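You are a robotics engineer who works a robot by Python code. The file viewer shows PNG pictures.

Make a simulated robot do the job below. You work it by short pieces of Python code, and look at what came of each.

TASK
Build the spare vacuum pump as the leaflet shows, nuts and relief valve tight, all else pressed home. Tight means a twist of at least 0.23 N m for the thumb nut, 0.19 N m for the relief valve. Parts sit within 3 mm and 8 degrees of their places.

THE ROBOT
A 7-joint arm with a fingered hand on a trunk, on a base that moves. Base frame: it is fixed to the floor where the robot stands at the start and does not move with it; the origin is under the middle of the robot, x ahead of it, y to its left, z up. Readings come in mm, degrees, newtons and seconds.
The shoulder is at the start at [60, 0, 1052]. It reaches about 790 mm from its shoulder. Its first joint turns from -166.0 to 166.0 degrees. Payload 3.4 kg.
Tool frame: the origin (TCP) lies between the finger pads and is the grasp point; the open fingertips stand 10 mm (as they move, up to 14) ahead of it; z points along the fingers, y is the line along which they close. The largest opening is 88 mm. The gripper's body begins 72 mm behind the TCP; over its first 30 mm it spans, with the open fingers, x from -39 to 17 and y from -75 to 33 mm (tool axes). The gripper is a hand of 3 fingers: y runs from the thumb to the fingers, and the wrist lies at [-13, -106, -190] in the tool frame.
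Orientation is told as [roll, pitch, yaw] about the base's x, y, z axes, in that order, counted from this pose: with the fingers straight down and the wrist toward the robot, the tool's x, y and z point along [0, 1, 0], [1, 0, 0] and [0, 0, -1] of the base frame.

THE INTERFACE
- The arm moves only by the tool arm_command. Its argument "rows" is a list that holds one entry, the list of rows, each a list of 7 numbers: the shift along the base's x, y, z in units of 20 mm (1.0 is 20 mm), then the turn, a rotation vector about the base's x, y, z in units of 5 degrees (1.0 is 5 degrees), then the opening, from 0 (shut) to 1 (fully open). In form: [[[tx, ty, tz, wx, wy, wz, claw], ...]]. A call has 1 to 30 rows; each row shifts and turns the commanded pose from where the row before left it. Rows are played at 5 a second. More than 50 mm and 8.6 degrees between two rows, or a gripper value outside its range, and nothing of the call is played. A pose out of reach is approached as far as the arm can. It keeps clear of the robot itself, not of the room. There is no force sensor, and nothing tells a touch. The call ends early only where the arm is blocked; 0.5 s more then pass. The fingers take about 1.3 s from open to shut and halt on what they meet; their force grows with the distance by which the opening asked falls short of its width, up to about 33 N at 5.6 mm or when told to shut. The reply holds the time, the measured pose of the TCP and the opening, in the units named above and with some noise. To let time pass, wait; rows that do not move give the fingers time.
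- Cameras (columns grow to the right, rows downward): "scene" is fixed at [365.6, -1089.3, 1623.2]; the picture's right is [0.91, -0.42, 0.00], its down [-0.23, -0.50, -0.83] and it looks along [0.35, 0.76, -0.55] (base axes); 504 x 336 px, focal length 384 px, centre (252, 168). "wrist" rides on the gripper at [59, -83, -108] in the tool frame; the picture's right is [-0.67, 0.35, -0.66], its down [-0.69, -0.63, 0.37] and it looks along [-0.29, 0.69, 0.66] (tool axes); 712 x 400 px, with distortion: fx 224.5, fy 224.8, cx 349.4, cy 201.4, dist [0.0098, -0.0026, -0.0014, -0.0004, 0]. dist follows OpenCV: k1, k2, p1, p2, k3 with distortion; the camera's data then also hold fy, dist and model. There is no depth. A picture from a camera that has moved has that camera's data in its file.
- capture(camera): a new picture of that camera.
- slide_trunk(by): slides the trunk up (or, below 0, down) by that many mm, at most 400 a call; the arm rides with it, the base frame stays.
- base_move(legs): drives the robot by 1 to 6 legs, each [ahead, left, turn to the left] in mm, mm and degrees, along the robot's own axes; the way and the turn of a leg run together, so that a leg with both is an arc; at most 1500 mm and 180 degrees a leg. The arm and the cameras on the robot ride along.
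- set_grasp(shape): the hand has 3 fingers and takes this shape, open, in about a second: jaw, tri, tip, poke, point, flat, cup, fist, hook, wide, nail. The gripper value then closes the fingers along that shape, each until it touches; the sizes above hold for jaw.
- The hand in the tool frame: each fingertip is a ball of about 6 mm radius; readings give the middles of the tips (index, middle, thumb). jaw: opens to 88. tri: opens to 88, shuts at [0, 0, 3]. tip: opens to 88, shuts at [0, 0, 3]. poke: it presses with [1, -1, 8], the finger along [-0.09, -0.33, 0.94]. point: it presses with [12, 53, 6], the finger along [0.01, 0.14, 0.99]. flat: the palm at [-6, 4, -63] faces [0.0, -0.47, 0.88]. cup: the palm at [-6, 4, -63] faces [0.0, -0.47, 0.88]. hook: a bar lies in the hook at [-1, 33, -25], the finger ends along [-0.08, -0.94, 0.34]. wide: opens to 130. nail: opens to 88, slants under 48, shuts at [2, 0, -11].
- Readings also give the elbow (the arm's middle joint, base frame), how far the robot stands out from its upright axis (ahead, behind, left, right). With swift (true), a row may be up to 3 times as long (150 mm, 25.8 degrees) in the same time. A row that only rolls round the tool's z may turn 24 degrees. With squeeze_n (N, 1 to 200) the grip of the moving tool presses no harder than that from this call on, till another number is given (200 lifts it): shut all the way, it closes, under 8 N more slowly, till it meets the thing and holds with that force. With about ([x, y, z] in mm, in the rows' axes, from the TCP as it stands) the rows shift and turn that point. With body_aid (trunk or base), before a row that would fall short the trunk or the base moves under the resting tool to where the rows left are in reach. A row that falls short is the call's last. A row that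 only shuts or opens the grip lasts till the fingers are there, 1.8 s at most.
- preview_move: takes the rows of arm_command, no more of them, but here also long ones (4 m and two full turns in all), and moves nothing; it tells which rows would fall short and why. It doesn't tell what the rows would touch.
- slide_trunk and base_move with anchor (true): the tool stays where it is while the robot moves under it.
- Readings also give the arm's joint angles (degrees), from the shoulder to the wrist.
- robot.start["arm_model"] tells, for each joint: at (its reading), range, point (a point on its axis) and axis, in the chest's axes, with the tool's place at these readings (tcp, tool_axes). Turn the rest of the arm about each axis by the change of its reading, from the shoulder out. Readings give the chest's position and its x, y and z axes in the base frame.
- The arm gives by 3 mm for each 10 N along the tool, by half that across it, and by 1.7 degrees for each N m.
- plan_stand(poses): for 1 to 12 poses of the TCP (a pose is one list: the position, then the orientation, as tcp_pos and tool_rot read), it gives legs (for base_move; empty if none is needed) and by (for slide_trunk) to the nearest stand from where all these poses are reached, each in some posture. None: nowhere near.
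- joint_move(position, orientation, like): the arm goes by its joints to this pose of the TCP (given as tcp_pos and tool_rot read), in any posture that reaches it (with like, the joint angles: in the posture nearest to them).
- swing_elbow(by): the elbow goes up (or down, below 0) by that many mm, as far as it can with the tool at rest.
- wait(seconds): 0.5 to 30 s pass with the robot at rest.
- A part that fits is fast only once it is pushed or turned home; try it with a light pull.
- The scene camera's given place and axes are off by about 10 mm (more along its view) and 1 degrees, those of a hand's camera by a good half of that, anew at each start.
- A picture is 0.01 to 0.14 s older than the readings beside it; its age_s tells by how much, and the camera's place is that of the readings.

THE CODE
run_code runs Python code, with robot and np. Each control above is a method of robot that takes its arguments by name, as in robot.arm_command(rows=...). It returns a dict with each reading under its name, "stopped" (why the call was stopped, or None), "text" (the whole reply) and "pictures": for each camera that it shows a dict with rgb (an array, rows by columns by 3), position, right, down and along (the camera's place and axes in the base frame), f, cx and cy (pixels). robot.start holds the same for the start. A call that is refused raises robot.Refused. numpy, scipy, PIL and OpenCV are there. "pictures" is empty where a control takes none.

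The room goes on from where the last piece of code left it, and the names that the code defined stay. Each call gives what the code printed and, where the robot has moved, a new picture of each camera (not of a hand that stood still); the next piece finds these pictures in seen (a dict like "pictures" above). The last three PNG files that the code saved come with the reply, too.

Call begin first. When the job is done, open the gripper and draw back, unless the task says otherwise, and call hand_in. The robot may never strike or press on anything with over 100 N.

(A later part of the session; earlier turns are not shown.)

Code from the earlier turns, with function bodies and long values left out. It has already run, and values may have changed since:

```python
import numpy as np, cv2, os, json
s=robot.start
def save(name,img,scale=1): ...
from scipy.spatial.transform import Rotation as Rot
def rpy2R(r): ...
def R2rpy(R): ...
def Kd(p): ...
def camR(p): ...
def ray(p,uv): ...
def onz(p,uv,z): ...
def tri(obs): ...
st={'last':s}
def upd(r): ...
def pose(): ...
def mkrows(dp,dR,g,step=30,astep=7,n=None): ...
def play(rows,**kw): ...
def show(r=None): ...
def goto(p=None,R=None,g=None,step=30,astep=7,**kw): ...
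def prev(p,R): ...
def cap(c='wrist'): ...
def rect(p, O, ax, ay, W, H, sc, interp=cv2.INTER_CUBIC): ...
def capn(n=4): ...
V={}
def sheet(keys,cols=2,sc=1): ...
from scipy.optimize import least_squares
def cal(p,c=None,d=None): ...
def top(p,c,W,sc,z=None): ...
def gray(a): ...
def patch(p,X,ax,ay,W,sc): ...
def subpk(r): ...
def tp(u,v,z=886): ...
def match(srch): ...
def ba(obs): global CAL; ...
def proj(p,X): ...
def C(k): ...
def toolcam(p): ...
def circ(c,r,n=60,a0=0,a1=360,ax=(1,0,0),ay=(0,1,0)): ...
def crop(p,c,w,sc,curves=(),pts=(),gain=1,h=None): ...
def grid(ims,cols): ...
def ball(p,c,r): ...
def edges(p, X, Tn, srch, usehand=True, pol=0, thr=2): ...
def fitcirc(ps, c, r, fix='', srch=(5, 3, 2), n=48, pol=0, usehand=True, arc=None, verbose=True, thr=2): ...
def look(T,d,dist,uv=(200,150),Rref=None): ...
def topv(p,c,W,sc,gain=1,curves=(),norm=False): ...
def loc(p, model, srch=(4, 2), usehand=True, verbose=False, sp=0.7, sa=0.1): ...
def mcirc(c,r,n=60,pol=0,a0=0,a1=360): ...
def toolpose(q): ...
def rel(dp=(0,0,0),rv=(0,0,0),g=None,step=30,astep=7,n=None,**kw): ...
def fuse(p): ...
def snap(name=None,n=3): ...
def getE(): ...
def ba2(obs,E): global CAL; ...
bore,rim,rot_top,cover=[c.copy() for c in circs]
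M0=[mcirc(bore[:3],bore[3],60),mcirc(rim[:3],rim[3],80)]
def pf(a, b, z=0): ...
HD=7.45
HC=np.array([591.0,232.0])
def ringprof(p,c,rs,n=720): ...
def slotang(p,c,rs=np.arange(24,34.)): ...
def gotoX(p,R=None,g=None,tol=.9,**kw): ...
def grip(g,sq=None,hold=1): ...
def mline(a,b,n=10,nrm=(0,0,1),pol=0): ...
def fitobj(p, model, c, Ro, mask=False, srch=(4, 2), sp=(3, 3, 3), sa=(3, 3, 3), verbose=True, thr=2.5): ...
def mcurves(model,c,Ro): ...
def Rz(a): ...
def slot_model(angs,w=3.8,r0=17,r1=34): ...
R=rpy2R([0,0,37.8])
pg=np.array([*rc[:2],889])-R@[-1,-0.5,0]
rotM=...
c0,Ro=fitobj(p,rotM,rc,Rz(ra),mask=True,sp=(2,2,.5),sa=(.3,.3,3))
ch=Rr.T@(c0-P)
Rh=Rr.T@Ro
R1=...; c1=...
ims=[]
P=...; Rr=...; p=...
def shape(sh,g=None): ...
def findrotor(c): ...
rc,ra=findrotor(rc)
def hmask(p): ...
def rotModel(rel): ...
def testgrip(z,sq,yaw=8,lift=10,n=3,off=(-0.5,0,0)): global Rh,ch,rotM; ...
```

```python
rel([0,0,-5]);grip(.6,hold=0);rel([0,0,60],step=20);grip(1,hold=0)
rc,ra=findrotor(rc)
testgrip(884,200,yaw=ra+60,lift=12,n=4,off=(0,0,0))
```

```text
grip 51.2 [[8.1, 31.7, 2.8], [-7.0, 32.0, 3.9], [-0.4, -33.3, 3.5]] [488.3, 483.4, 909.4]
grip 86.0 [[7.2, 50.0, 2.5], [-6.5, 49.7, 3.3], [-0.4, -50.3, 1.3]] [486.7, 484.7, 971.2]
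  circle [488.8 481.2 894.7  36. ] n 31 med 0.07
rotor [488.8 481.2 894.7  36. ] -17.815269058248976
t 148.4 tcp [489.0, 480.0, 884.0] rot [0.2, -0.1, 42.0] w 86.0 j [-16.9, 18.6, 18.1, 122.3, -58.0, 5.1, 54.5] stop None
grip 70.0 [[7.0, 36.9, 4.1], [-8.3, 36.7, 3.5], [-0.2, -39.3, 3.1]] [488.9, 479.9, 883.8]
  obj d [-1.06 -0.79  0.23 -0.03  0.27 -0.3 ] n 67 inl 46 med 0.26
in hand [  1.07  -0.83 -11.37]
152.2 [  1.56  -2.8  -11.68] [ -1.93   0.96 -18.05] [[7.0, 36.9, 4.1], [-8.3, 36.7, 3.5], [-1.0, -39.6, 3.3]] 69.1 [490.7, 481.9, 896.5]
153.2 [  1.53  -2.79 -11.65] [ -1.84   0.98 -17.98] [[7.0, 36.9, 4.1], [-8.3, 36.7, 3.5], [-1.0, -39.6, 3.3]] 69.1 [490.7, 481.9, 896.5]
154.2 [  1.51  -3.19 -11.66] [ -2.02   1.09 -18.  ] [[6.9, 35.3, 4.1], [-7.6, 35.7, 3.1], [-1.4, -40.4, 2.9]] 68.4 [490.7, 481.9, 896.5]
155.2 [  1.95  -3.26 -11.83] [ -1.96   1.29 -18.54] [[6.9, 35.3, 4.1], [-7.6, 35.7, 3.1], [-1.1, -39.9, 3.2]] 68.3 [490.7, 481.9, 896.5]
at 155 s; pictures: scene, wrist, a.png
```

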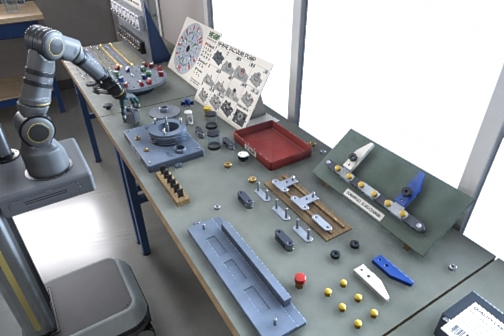

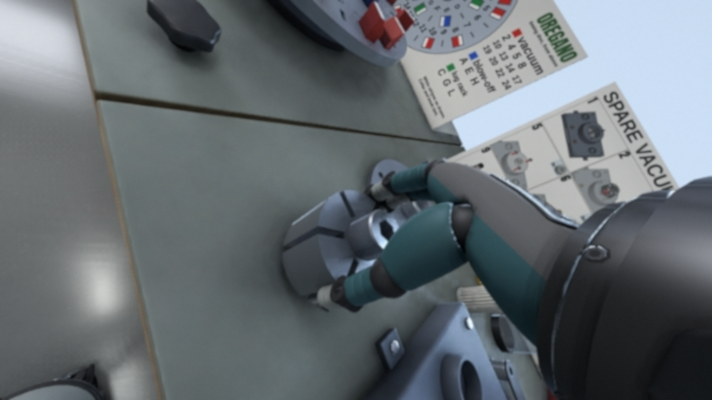

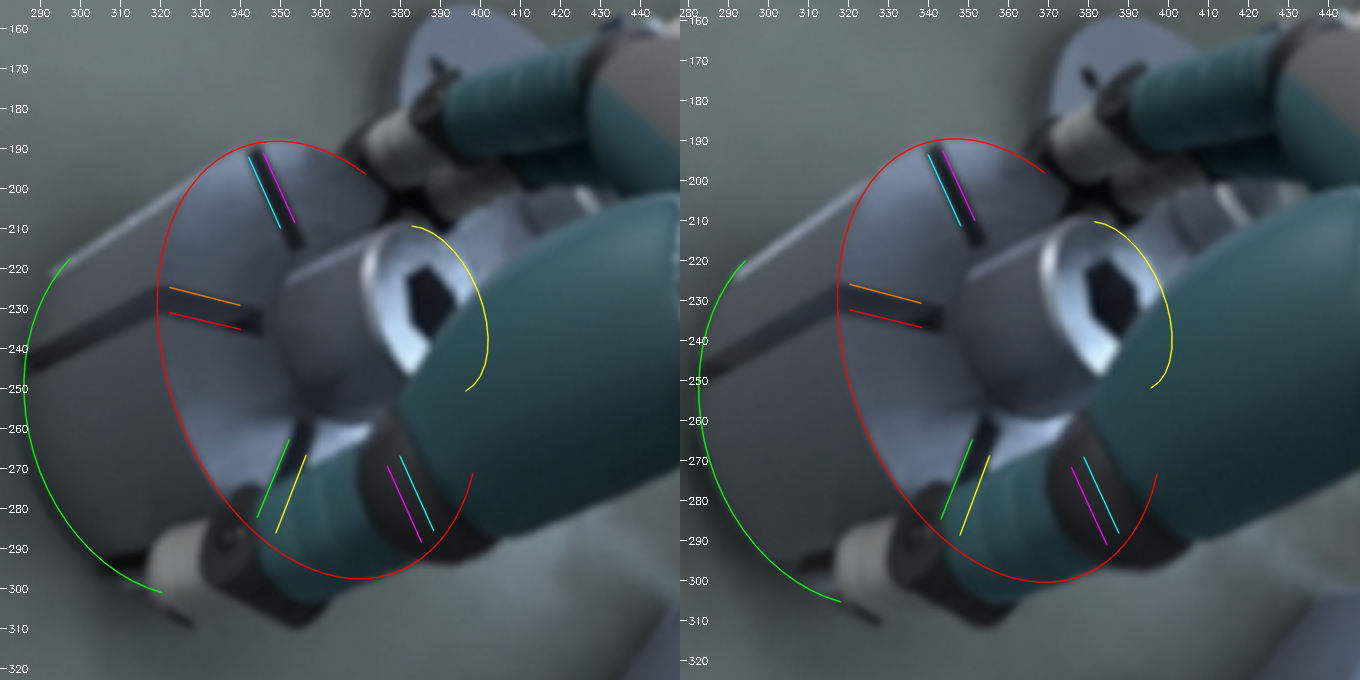

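```python
def inhand(p,model,sp=(2,2,2),sa=(2,2,2),srch=(4,2),mask=None,verbose=False):
    global ch,Rh
    P,Rr=toolpose(p);c1,R1=fitobj(p,model,P+Rr@ch,Rr@Rh,mask=hmask(p) if mask is None else mask,sp=sp,sa=sa,srch=srch,verbose=verbose);ch=Rr.T@(c1-P);Rh=Rr.T@R1
    return c1,R1
def eul(R):return Rot.from_matrix(R).as_euler('xyz',degrees=True)
def toolfor(c,Ro):
    Rr=Ro@Rh.T;return np.array(c,float)-Rr@ch,Rr
r=rel([0,0,125],step=18);print(r['grip_width'])
p=snap();c1,R1=inhand(p,rotM);print(ch,eul(R1))
Rt=Rz(HD-30)
if r['grip_width']>60:
    pt,Rr=toolfor([*HC,1030],Rt);show(goto(pt,Rr,step=22))
    p=snap('r8');c1,R1=inhand(p,rotM,verbose=True);print(ch,c1,eul(R1))
    save('a.png',crop(p,(310,250),300,3.3,mcurves(rotM,c1,R1)+[circ(rim[:3],rim[3]),circ(bore[:3],bore[3])]))
```

```text
63.7
[ 2.32 -4.89 -9.64] [ -2.62   1.58 -18.83]
t 161.0 tcp [596.5, 232.9, 1020.2] rot [-0.2, -3.1, 38.1] w 64.5 j [49.6, 4.8, 39.3, 112.2, 37.4, 38.3, -66.2] stop None
  obj d [-1.01 -1.13 -0.49  3.42 -1.45  0.39] n 80 inl 59 med 0.32
[ 2.05 -6.41 -9.23] [ 589.86  230.26 1028.91] [  3.63  -0.02 -22.56]
at 161 s; pictures: scene, wrist, a.png
```

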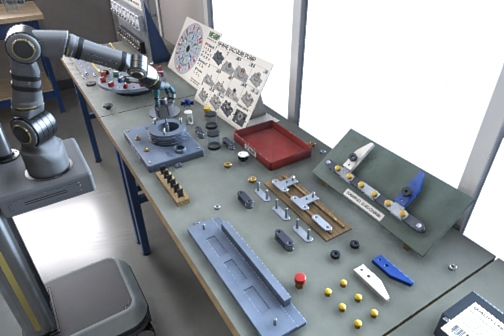

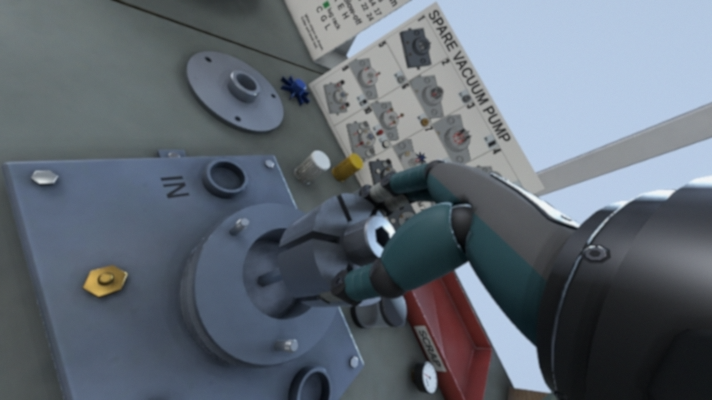

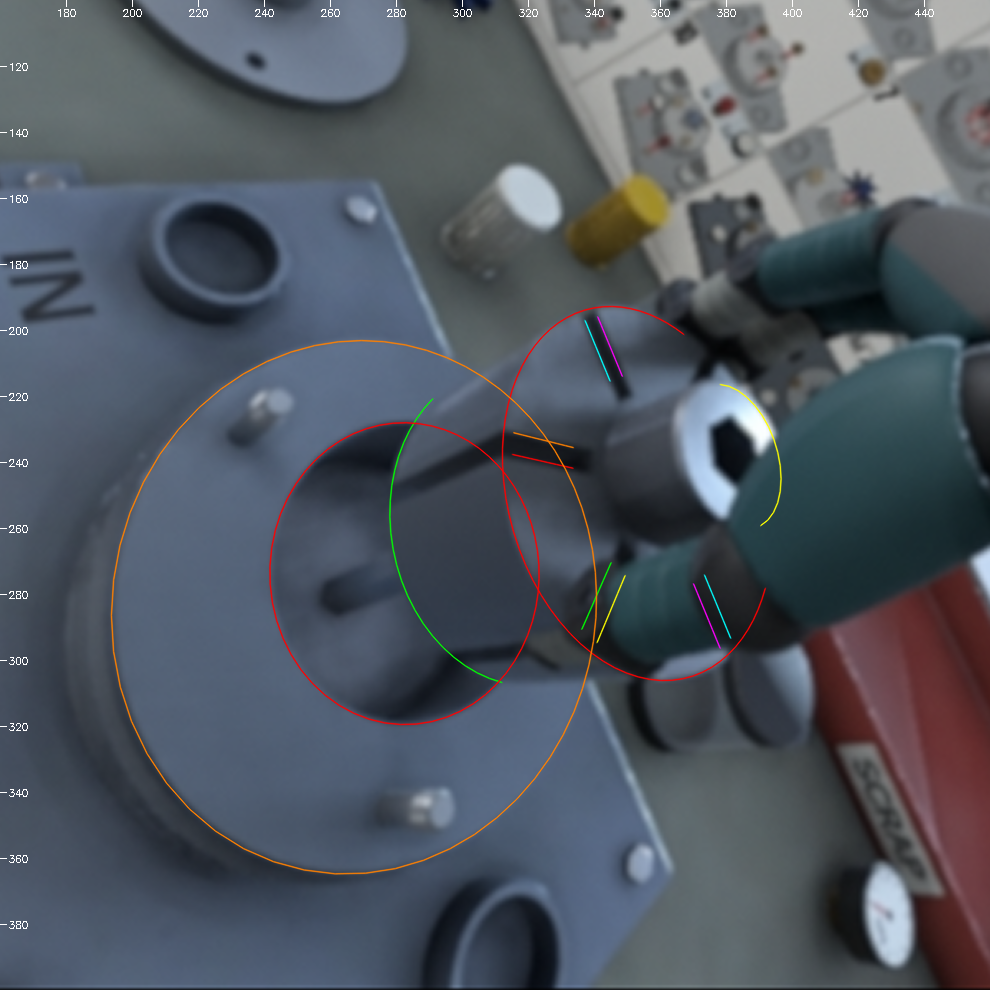

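```python
def servo(c,Ro,p,step=10,frac=1,about=None,**kw):
    # move so that the held object gets pose (c,Ro), from the picture's own tool pose
    P,Rr=toolpose(p);pt,Rn=toolfor(c,Ro)
    return rel(pt-P,Rot.from_matrix(Rn@Rr.T).as_rotvec(degrees=True),step=step,astep=3,**kw)
Mrim=[mcirc(rim[:3],rim[3],100)]
def objmask(p,pts,grow=5):
    m=hmask(p);h=cv2.convexHull(proj(p,pts).astype(np.int32));m2=np.zeros_like(m);cv2.fillConvexPoly(m2,h,1)
    return m|cv2.dilate(m2,np.ones((2*grow+1,2*grow+1),np.uint8))
def rotpts(c,Ro):return c+np.vstack([circ([0,0,0],36,24),circ([0,0,-40],36,24),circ([0,0,20],13,8)])@Ro.T
def rotstep():
    p=snap(n=2);P,Rr=toolpose(p)
    q=loc(p,M0,usehand=objmask(p,rotpts(P+Rr@ch,Rr@Rh)),sp=.4,sa=.05,verbose=True)
    c1,R1=inhand(q,rotM,verbose=True);print('top',c1,'bottom',c1+R1@[0,0,-40],eul(R1),ch,st['last']['grip_width'],st['last']['time'])
    return q,c1,R1
servo([*HC,1018],Rt,p)
q,c1,R1=rotstep()
save('a.png',crop(q,(310,250),300,3.3,mcurves(rotM,c1,R1)+[circ(rim[:3],rim[3]),circ(bore[:3],bore[3])]))
```

```text
loc [-0.92  0.04 -0.42 -0.    0.06  0.  ] n 81 inl 74 med 0.14
  obj d [-0.02  0.03  0.04 -0.06 -0.02 -0.04] n 79 inl 52 med 0.3
top [ 592.08  232.3  1018.64] bottom [592.09 232.5  978.64] [  0.27   0.1  -22.67] [ 2.08 -6.41 -9.28] 64.4 161.9
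at 162 s; pictures: scene, wrist, a.png
```

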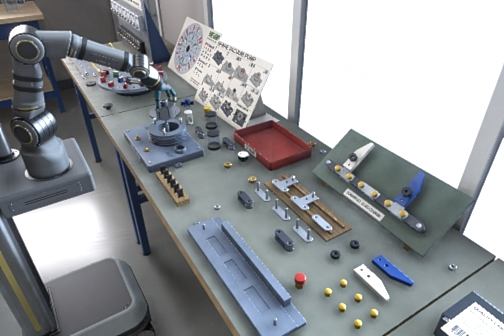

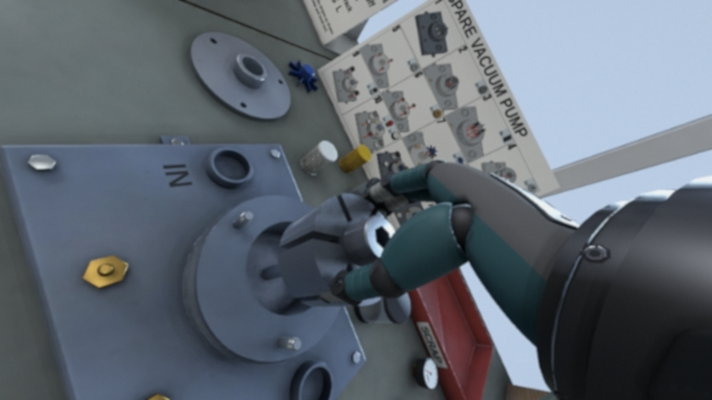

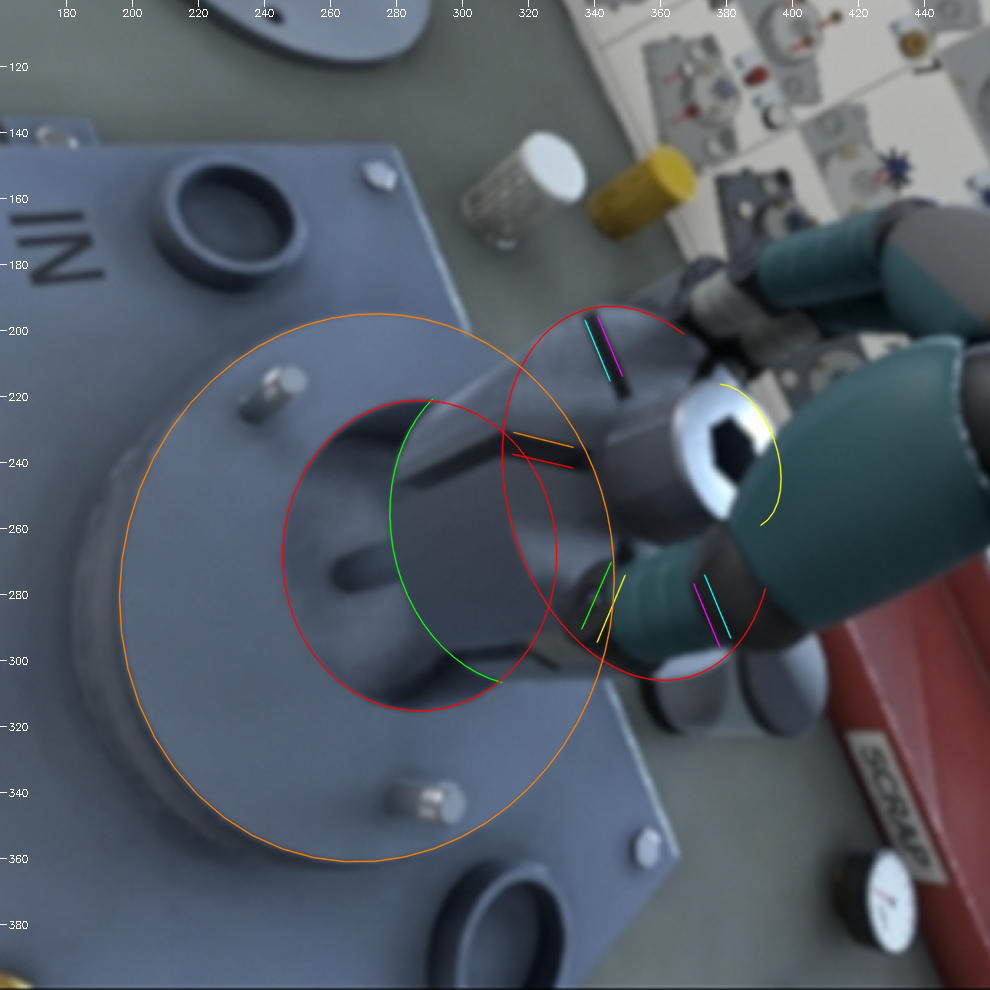

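```python
for zt in(1006,994,984,976):
    servo([*HC,zt],Rt,q,step=4)
    q,c1,R1=rotstep()
    if c1[2]-zt>2: print('resist');break
save('a.png',crop(q,(310,250),300,3.3,mcurves(rotM,c1,R1)+[circ(rim[:3],rim[3]),circ(bore[:3],bore[3])]))
```

```text
loc [ 0.1   0.21 -0.52  0.01  0.01  0.01] n 70 inl 63 med 0.14
  obj d [ 0.19 -0.59  0.34 -0.54 -0.21  0.32] n 85 inl 53 med 0.35
top [ 589.12  230.8  1005.4 ] bottom [589.13 230.33 965.4 ] [ -0.62  -0.28 -21.82] [ 1.5  -6.63 -9.59] 64.4 163.2
  loc [-0.41 -0.07 -0.15 -0.01  0.02 -0.  ] n 62 inl 51 med 0.13
  obj d [-0.09  0.03 -0.23  0.39  0.47 -0.17] n 80 inl 50 med 0.34
top [590.68 232.81 994.23] bottom [590.52 232.89 954.23] [  0.02   0.26 -22.62] [ 1.58 -6.69 -9.36] 64.3 164.2
  loc [-0.21  0.13  0.58  0.01 -0.01  0.  ] n 59 inl 49 med 0.19
  obj d [-0.87  0.13  0.11  0.56  0.59  0.1 ] n 77 inl 47 med 0.33
top [589.36 231.9  983.3 ] bottom [588.66 232.38 943.31] [  0.25   1.19 -22.37] [ 2.22 -7.29 -9.49] 63.4 165.2
  loc [-0.87  0.06 -0.94 -0.    0.06  0.  ] n 46 inl 38 med 0.23
  obj d [ 0.25  0.03 -0.29  0.07  0.03  0.14] n 78 inl 53 med 0.28
top [589.48 232.13 977.19] bottom [589.34 232.22 937.19] [  0.04   0.24 -22.72] [ 2.1  -7.07 -9.19] 63.3 166.0
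at 166 s; pictures: scene, wrist, a.png
```

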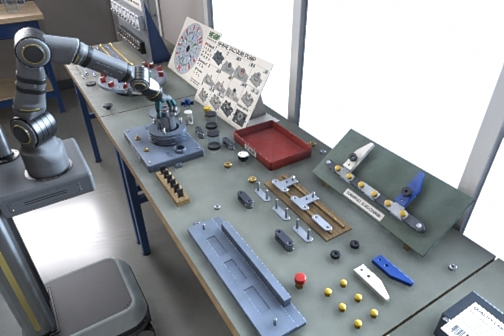

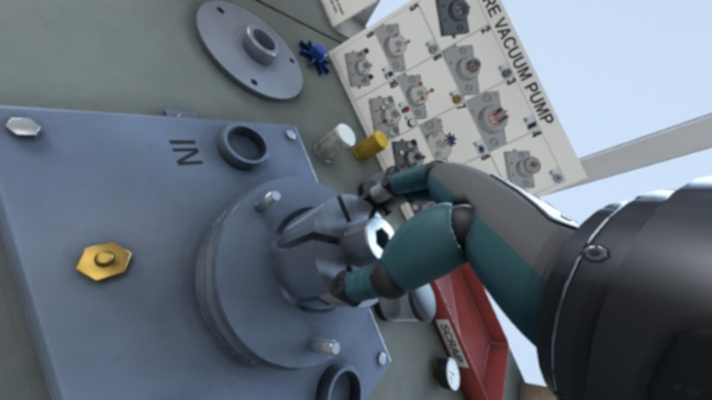

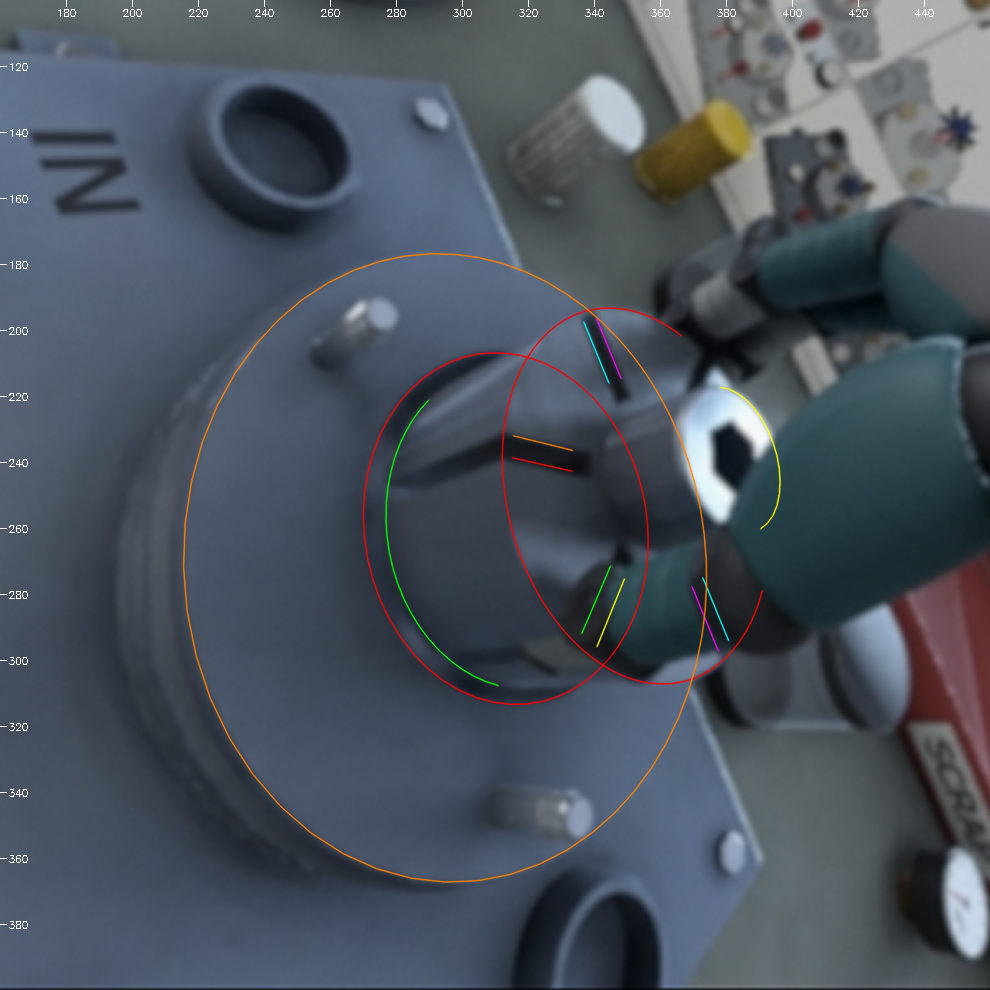

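```python
show();print(st['last']['fingertips'])
for dz in(10,9,8):
    z0=pose()[0][2];r=rel([0,0,-dz],step=4);show();
    if z0-r['tcp_pos'][2]<dz-2:print('resist');break
p=snap();save('a.png',crop(p,(310,250),300,3.3,[circ(rim[:3],rim[3]),circ(bore[:3],bore[3])]));print(st['last']['fingertips'])
```

```text
t 166.0 tcp [597.6, 234.5, 969.4] rot [-2.6, -0.3, 37.7] w 63.3 j [50.5, 11.4, 44.1, 115.8, 28.5, 27.6, -61.9] stop None
[[6.6, 31.9, 4.2], [-5.9, 31.9, 3.0], [2.1, -37.0, 4.2]]
t 167.0 tcp [598.1, 234.2, 957.1] rot [-2.5, -0.2, 37.7] w 62.3 j [50.1, 13.0, 43.9, 116.3, 28.2, 25.8, -62.5] stop None
t 168.0 tcp [597.9, 234.5, 949.4] rot [-2.6, -0.3, 37.6] w 62.6 j [49.8, 14.3, 43.8, 117.0, 28.1, 24.0, -63.1] stop None
t 169.0 tcp [598.9, 234.4, 941.1] rot [-2.6, -0.4, 37.6] w 61.8 j [49.6, 15.6, 43.7, 117.3, 28.0, 22.5, -63.9] stop None
[[6.6, 31.9, 4.2], [-6.9, 29.9, 2.7], [2.9, -38.1, 2.8]]
at 169 s; pictures: scene, wrist, a.png
```

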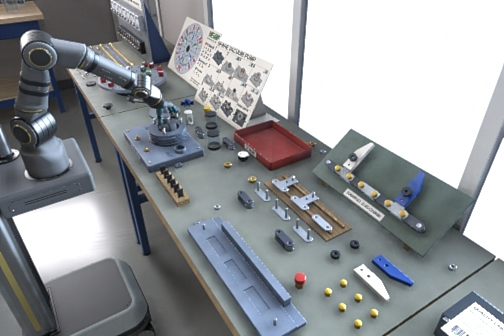

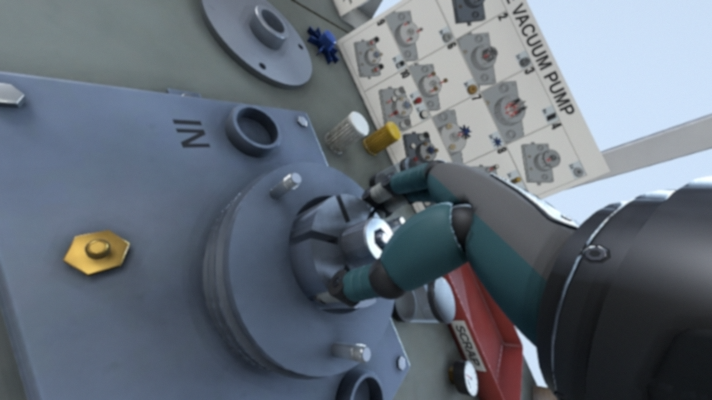

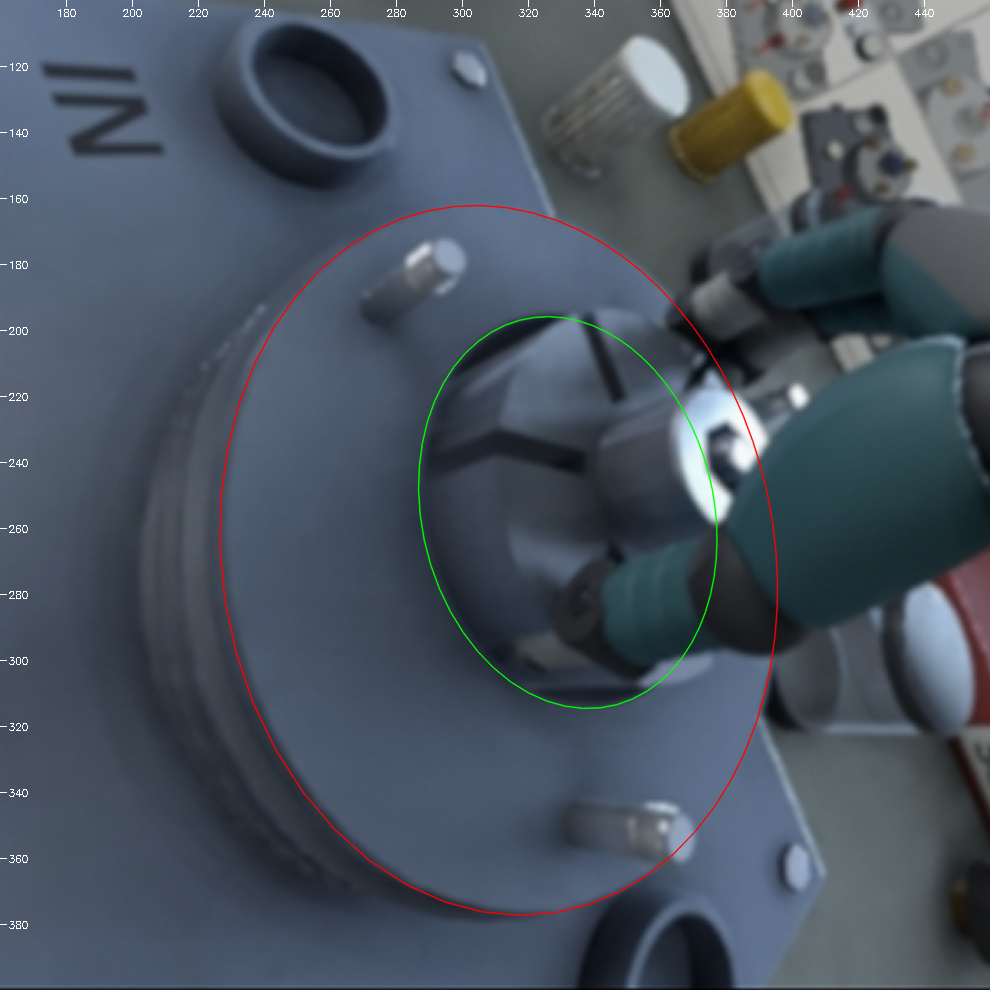

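```python
rel([0,0,-2]);
grip(0,14,hold=4);grip(0,7,hold=4);grip(1,hold=1)
rel([0,0,50],step=12);show()
goto([620,215,1020],[0,0,20]);p=snap('r9')
q=loc(p,Mrim,verbose=True,sp=.4,sa=.05)
save('a.png',crop(q,[*HC,930],180,5,[circ([*HC,927],36),circ([*HC,946],13)]+mcurves(slot_model(range(0,360,60)),[*HC,927],Rz(HD-30))))
```

```text
grip 63.9 [[7.5, 32.5, 3.9], [-7.4, 30.7, 2.0], [3.2, -38.4, 3.7]] [599.4, 234.9, 938.4]
grip 61.5 [[8.2, 32.0, 2.7], [-7.4, 30.7, 2.0], [3.1, -38.4, 3.2]] [600.0, 234.8, 938.8]
grip 85.4 [[7.3, 50.3, 1.6], [-6.7, 50.2, 3.0], [1.0, -49.7, 1.0]] [606.2, 237.9, 935.3]
t 178.9 tcp [600.3, 233.2, 991.1] rot [-2.9, -0.9, 37.6] w 87.2 j [50.9, 8.7, 43.8, 114.1, 29.5, 30.9, -61.4] stop None
  loc [ 0.39 -0.22 -0.4  -0.01 -0.01 -0.  ] n 89 inl 84 med 0.15
at 180 s; pictures: scene, wrist, a.png
```

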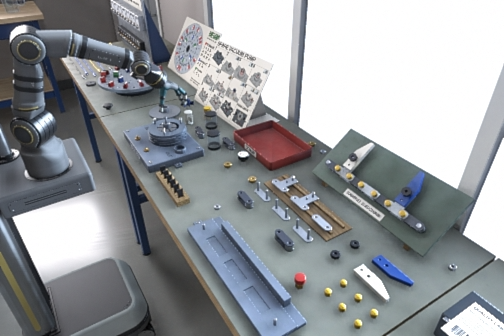

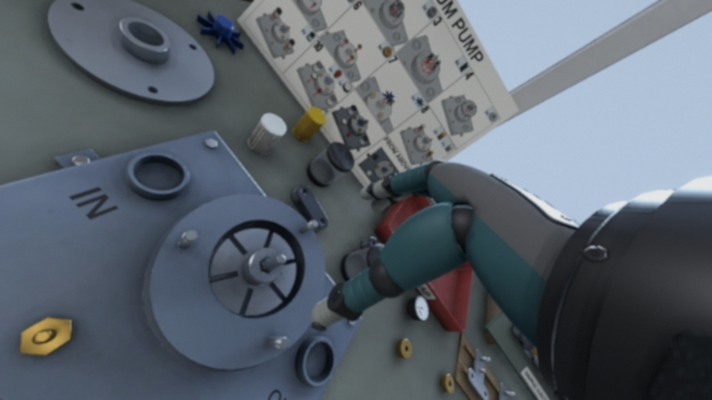

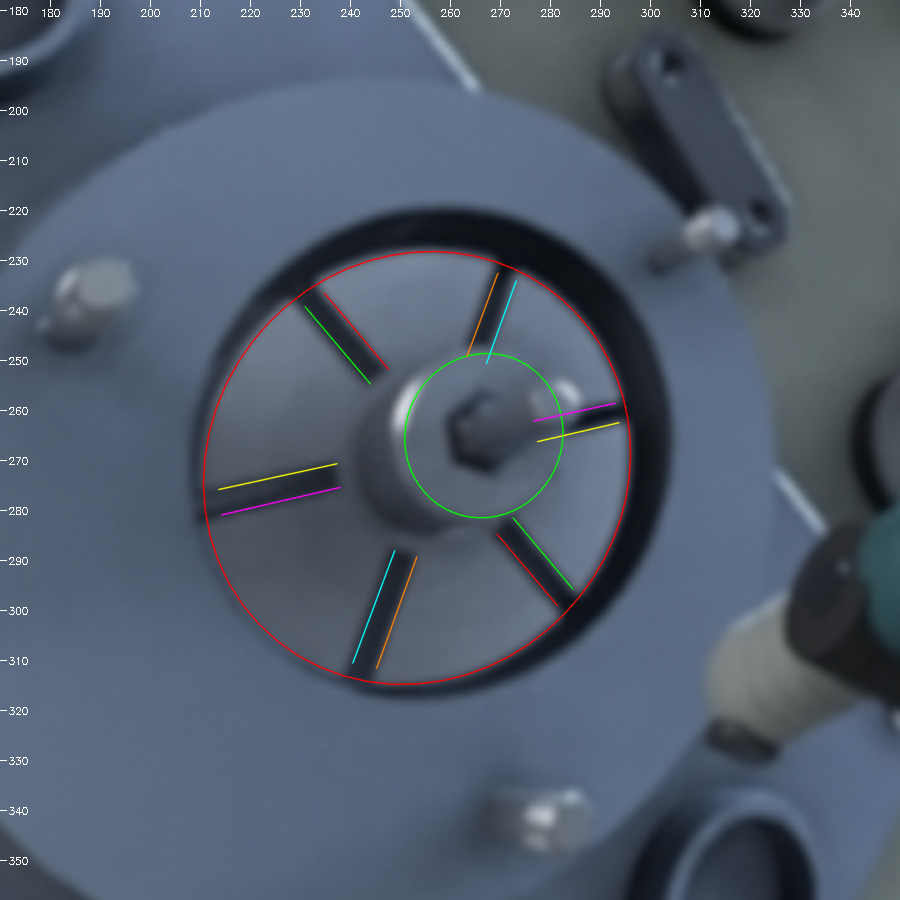

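```python
R=rpy2R([0,0,7.5]);grip(.45,200,hold=0)
gotoX([*HC,990],R);show(gotoX([*HC,943],R,step=12))
z=pose()[0][2]
for i in range(7):
    r=rel([0,0,-2]);z-=2;print(round(z,1),r['tcp_pos'],r['fingertips'],r['stopped'])
    if r['tcp_pos'][2]-z>5:break
rel([0,0,60],step=15);grip(1,hold=0)
qs=[]
for n,pp,yaw in[('r10',[640,200,1000],8),('r11',[630,255,1000],60),('r12',[600,175,1000],-45)]:
    goto(pp,[0,0,yaw]);qs.append(loc(snap(n),Mrim,verbose=True,sp=.4,sa=.05))
x=fitcirc(qs,[*HC,927],36,arc=(-60,75),srch=(3,2));print([slotang(q,[*HC,x[2]],np.arange(28,34.)) for q in qs])
x=fitcirc(qs,[*HC,946],13,arc='far',srch=(2,2))
save('a.png',grid([topv(q,[*HC,927],100,5) for q in qs],3))
```

```text
grip 38.6 [[7.1, 25.2, 2.8], [-7.5, 25.4, 3.0], [0.1, -25.6, 3.0]] [618.7, 216.6, 1018.2]
t 186.1 tcp [590.3, 232.8, 942.6] rot [-0.1, 0.1, 7.3] w 39.0 j [32.2, 7.1, 31.0, 123.9, -10.9, 13.3, 7.6] stop None
940.6 [589.4, 232.5, 941.0] [[7.4, 26.2, 3.2], [-7.5, 25.4, 3.0], [-0.2, -26.6, 3.1]] None
938.6 [589.7, 233.2, 939.1] [[7.4, 26.2, 3.2], [-7.5, 25.4, 3.0], [-0.2, -26.6, 3.1]] None
936.6 [591.8, 233.2, 937.3] [[7.4, 26.2, 3.2], [-7.5, 25.4, 3.0], [-0.2, -26.6, 3.1]] None
934.6 [591.6, 233.5, 936.9] [[7.4, 26.2, 3.2], [-7.5, 25.4, 3.0], [-0.2, -26.6, 3.1]] None
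932.6 [589.4, 233.5, 935.9] [[7.4, 26.2, 3.2], [-7.0, 25.8, 3.4], [0.0, -26.6, 2.2]] None
930.6 [589.4, 233.5, 935.9] [[8.3, 26.3, 2.9], [-7.0, 25.8, 3.4], [0.0, -26.6, 2.2]] None
grip 80.5 [[7.5, 49.7, 2.7], [-6.6, 50.1, 3.4], [-0.3, -50.3, 1.5]] [589.3, 233.6, 991.3]
  loc [ 0.2  -0.11 -0.51 -0.   -0.   -0.  ] n 79 inl 68 med 0.15
  loc [ 0.13 -0.27  0.36 -0.01 -0.02 -0.01] n 71 inl 68 med 0.09
  loc [ 0.59  0.62 -0.06  0.03 -0.03  0.01] n 67 inl 64 med 0.13
  circle [590.77 232.35 926.62  36.23] n 139 med 0.06
[np.float64(-22.167593679415017), np.float64(-22.13041451783469), np.float64(-22.317789484625425)]
  circle [590.75 232.48 945.4   14.17] n 117 med 0.21
at 204 s; pictures: scene, wrist, a.png
```

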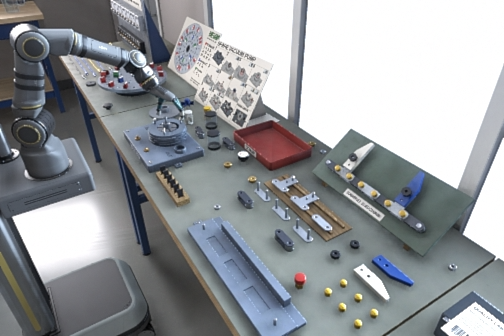

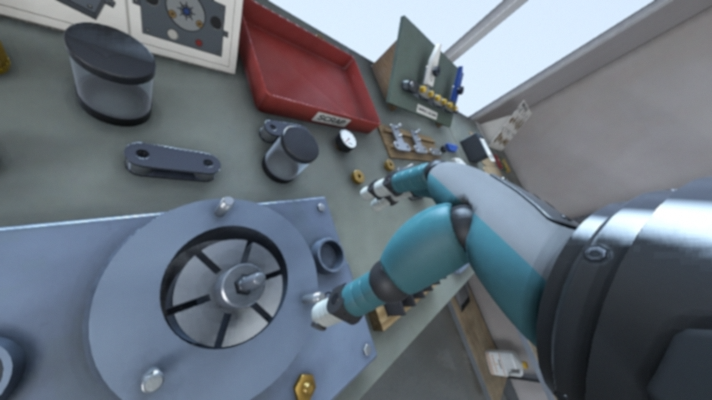

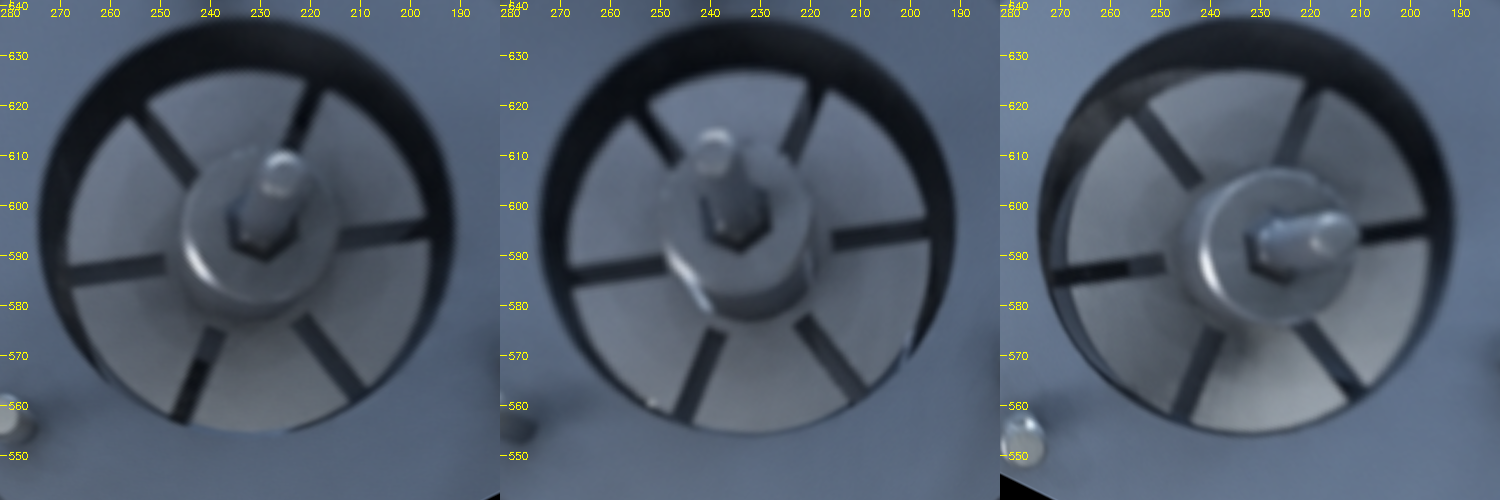

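```python
RC=np.array([590.8,232.3,926.6]);RA=-22.2
goto([580,60,1010],[0,0,-20])
qs=[]
for n,pp,r in[('v1',[560,-40,950],[0,0,-20]),('v2',[530,-130,950],[0,0,-50]),('v3',[560,-80,950],[0,0,30]),('v4',[520,-20,950],[0,0,-75])]:
    t=prev(pp,r)
    if 'every row' not in t: print(n,t[:200]);continue
    show(goto(pp,r));qs.append(snap(n))
save('a.png',sheet(['v1','v2','v3','v4']))
```

```text
t 209.0 tcp [558.7, -41.0, 948.1] rot [-0.3, -0.2, -19.9] w 80.5 j [53.5, 10.2, 13.0, 118.0, 19.8, 16.5, -31.0] stop None
t 210.8 tcp [530.6, -129.4, 952.6] rot [0.2, 0.0, -49.9] w 80.5 j [32.0, 14.6, -16.3, 111.9, -8.9, 17.9, 19.0] stop None
t 214.0 tcp [560.8, -80.9, 949.5] rot [-0.4, 0.1, 29.6] w 80.5 j [80.7, 33.1, 34.9, 91.1, 21.7, 51.4, -86.3] stop None
t 217.8 tcp [519.4, -19.1, 948.9] rot [0.6, 0.0, -74.8] w 80.5 j [25.3, 6.1, 0.3, 122.9, -50.8, 40.8, 94.6] stop None
at 218 s; pictures: scene, wrist, a.png
```

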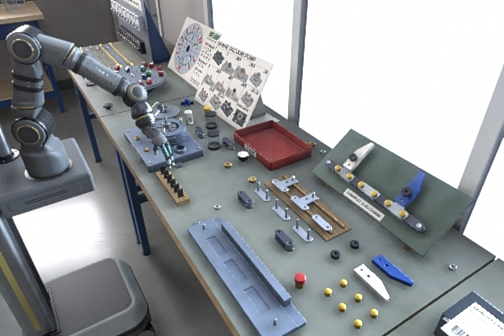

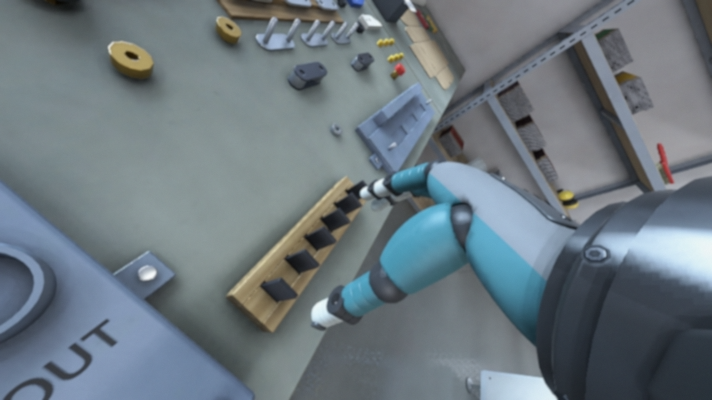

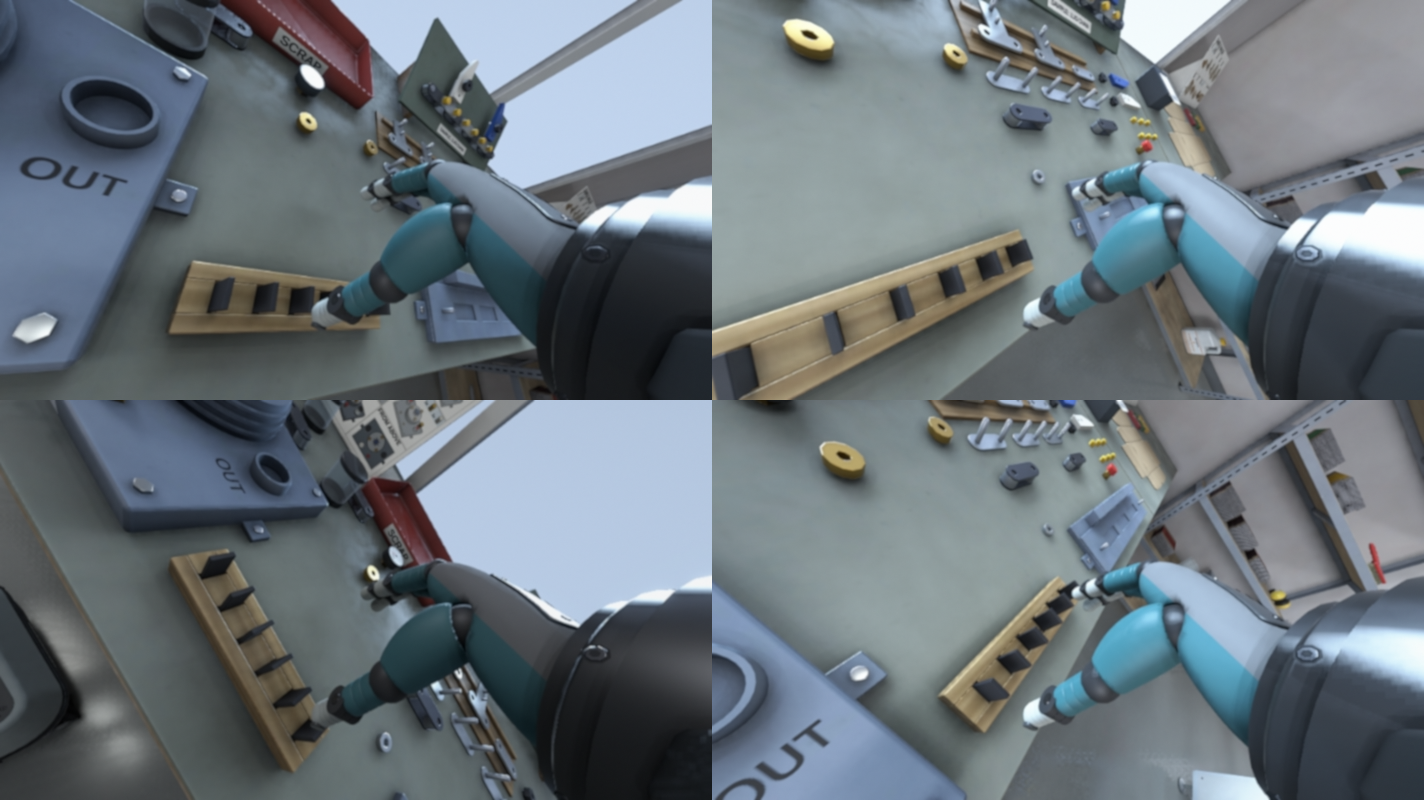

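```python
for n,o in [('A',[('v1',(230,294)),('v3',(224,162)),('v4',(287,292)),('c8',(66,234))]),('F',[('v2',(314,249)),('v3',(314,331)),('c8',(276,293))]),('rackc',[('v1',(192,261)),('v3',(228,148)),('v4',(230,294))])]:
    print(n,tri([(C(k),uv) for k,uv in o]))
save('a.png',grid([crop(C('v1'),(240,295),140,5.5,gain=1.5,h=90),crop(C('v3'),(245,200),140,5.5,gain=1.8,h=120),crop(C('v2'),(160,320),140,5.5,gain=1.5,h=100),crop(C('v4'),(300,260),140,5.5,gain=1.5,h=120)],2))
```

```text
A (array([517.93,  13.69, 895.67]), [0.3, 3.0, 3.9, 2.1])
F (array([ 536.67, -132.43,  895.55]), [1.8, 1.9, 0.6])
rackc (array([538.32,  38.88, 870.94]), [1.6, 1.7, 0.7])
at 218 s; pictures: a.png
```

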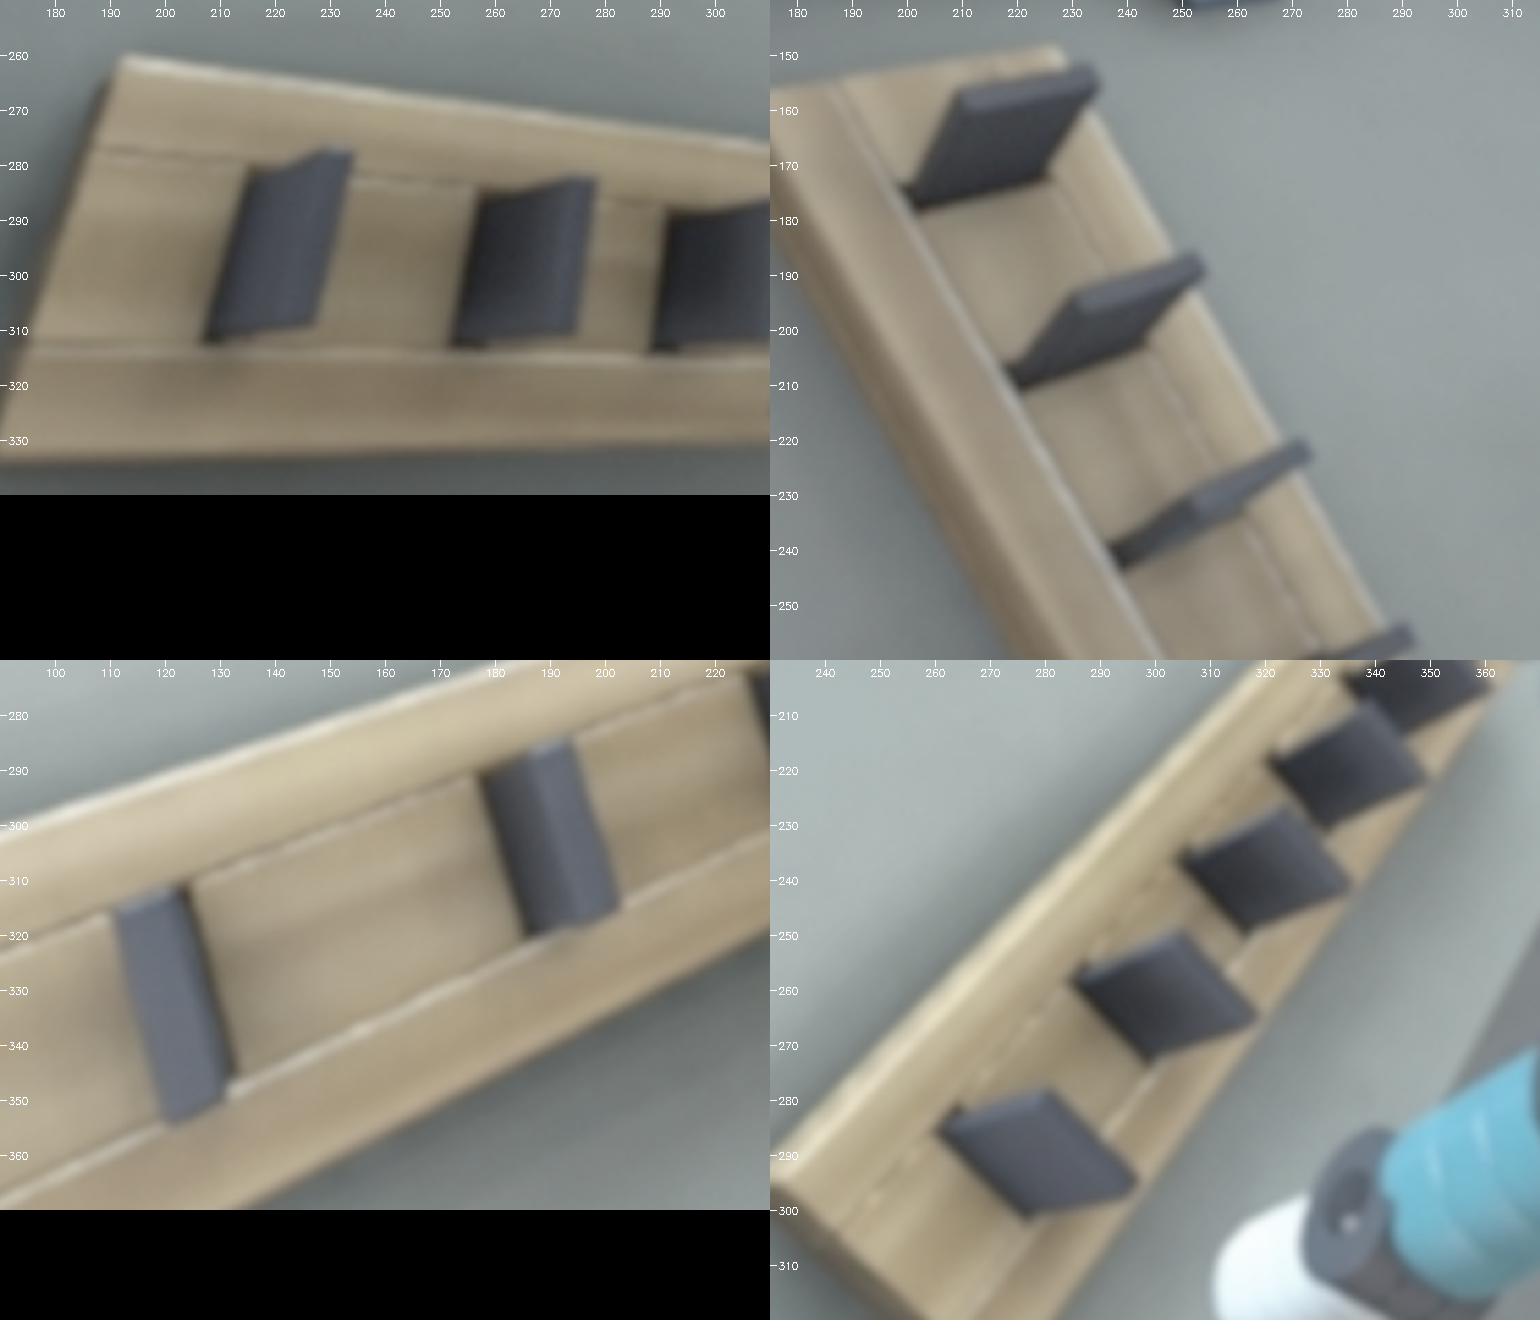

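```python
def silh(p,Vx,srch,mask,pol,sp=2.5,thr=2.5,skip=None,cut=1.2):
    uv=proj(p,Vx);h=cv2.convexHull(uv.astype(np.float32),returnPoints=False)[:,0];cen=Vx.mean(0);I=[];J=[];F=[]
    for a,b in zip(h,np.roll(h,-1)):
        if skip is not None and skip(a,b):continue
        L=np.linalg.norm(uv[a]-uv[b]);n=int(L/sp)
        if n<1 or (cut and L<2*cut+.3):
            if cut:continue
            n=1
        f=(np.arange(n)+.5)/n
        if cut:f=(cut+f*(L-2*cut))/L
        I+=[a]*n;J+=[b]*n;F+=list(f)
    I=np.array(I,int);J=np.array(J,int);F=np.array(F)[:,None]
    if not len(I):return I,J,F,np.zeros((0,2)),np.zeros((0,2))
    X=Vx[I]*(1-F)+Vx[J]*F;T=Vx[J]-Vx[I];T/=np.linalg.norm(T,axis=1)[:,None];U=X-cen;U/=np.linalg.norm(U,axis=1)[:,None]
    e,n,ok,b=edges(p,X,(U,T),srch,mask,pol,thr)
    return I[ok],J[ok],F[ok],e[ok],n[ok]
def fitsil(ps,fn,x0,sig,srch=(4,2,2),masks=None,pol=0,skip=None,verbose=True,cut=1.2,thr=2.5):
    x=np.array(x0,float);x0=x.copy();sig=np.array(sig,float);fr=sig>0
    for sr in srch:
        Vx=fn(x);E=[(p,)+silh(p,Vx,sr,hmask(p) if masks is None else masks[i],pol,skip=skip,cut=cut,thr=thr) for i,p in enumerate(ps)]
        def rr(y):
            z=x.copy();z[fr]=y;Vx=fn(z)
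            return np.concatenate([np.zeros(0)]+[((proj(p,Vx[I]*(1-F)+Vx[J]*F)-e)*n).sum(1) for p,I,J,F,e,n in E if len(I)])
        def res(y):
            r=rr(y);return np.r_[np.sign(r)*np.sqrt(np.log1p((r/.35)**2)),(y-x0[fr])/sig[fr]]
        x[fr]=least_squares(res,x[fr]).x
    r=rr(x[fr])
    if verbose:print('  fit',x,'n',len(r),'inl',int((abs(r)<.5).sum()),'med',round(float(np.median(abs(r))),2) if len(r) else None)
    return x
def hullc(p,Vx):
    h=cv2.convexHull(proj(p,Vx).astype(np.float32),returnPoints=False)[:,0];return Vx[np.r_[h,h[:1]]]
def boxv(c,R,w,t,h):
    return np.array(c)+np.array([[a*w/2,b*t/2,-k*h] for k in(0,1) for a in(-1,1) for b in(-1,1)])@R.T
def vfn(x):return boxv(x[:3],Rot.from_euler('xyz',[x[7],x[8],x[3]],degrees=True).as_matrix(),x[4],x[5],x[2]-x[6])
for k in V:V[k].setdefault('tips',s['fingertips'])
ks=['v1','v2','v3','v4','c7','c8'];ps=[C(k) for k in ks]
vanes=[]
for i in range(6):
    c=np.array([517.3,15.5,895])+i*np.array([3.9,-29.7,0])
    x=fitsil(ps,vfn,[*c,7.5,18,3.3,871,0,0],[4,4,4,3,3,1,0,1,1],srch=(5,3,2),pol=1,skip=lambda a,b:a>3 and b>3);vanes.append(x)
save('a.png',grid([crop(C(k),vanes[2][:3],260,3,[hullc(C(k),vfn(x)) for x in vanes],h=200) for k in ks[:4]],2))
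```

```text
fit [518.31  15.96 899.47   7.43  18.6    3.82 871.    -0.78  -0.92] n 128 inl 84 med 0.23
  fit [521.64 -13.54 899.72   7.47  19.41   4.   871.    -1.53   0.39] n 132 inl 87 med 0.18
  fit [525.29 -43.33 898.91   7.62  18.9    4.54 871.    -0.85   1.33] n 133 inl 73 med 0.41
  fit [529.38 -73.03 899.88   7.62  18.23   3.89 871.     1.2   -0.69] n 107 inl 76 med 0.27
  fit [ 533.12 -102.24  900.95    7.88   17.73    3.99  871.      1.23   -0.81] n 96 inl 67 med 0.31
  fit [ 537.17 -132.37  900.4     6.81   17.99    3.47  871.      1.29    0.08] n 88 inl 62 med 0.14
at 218 s; pictures: a.png
```

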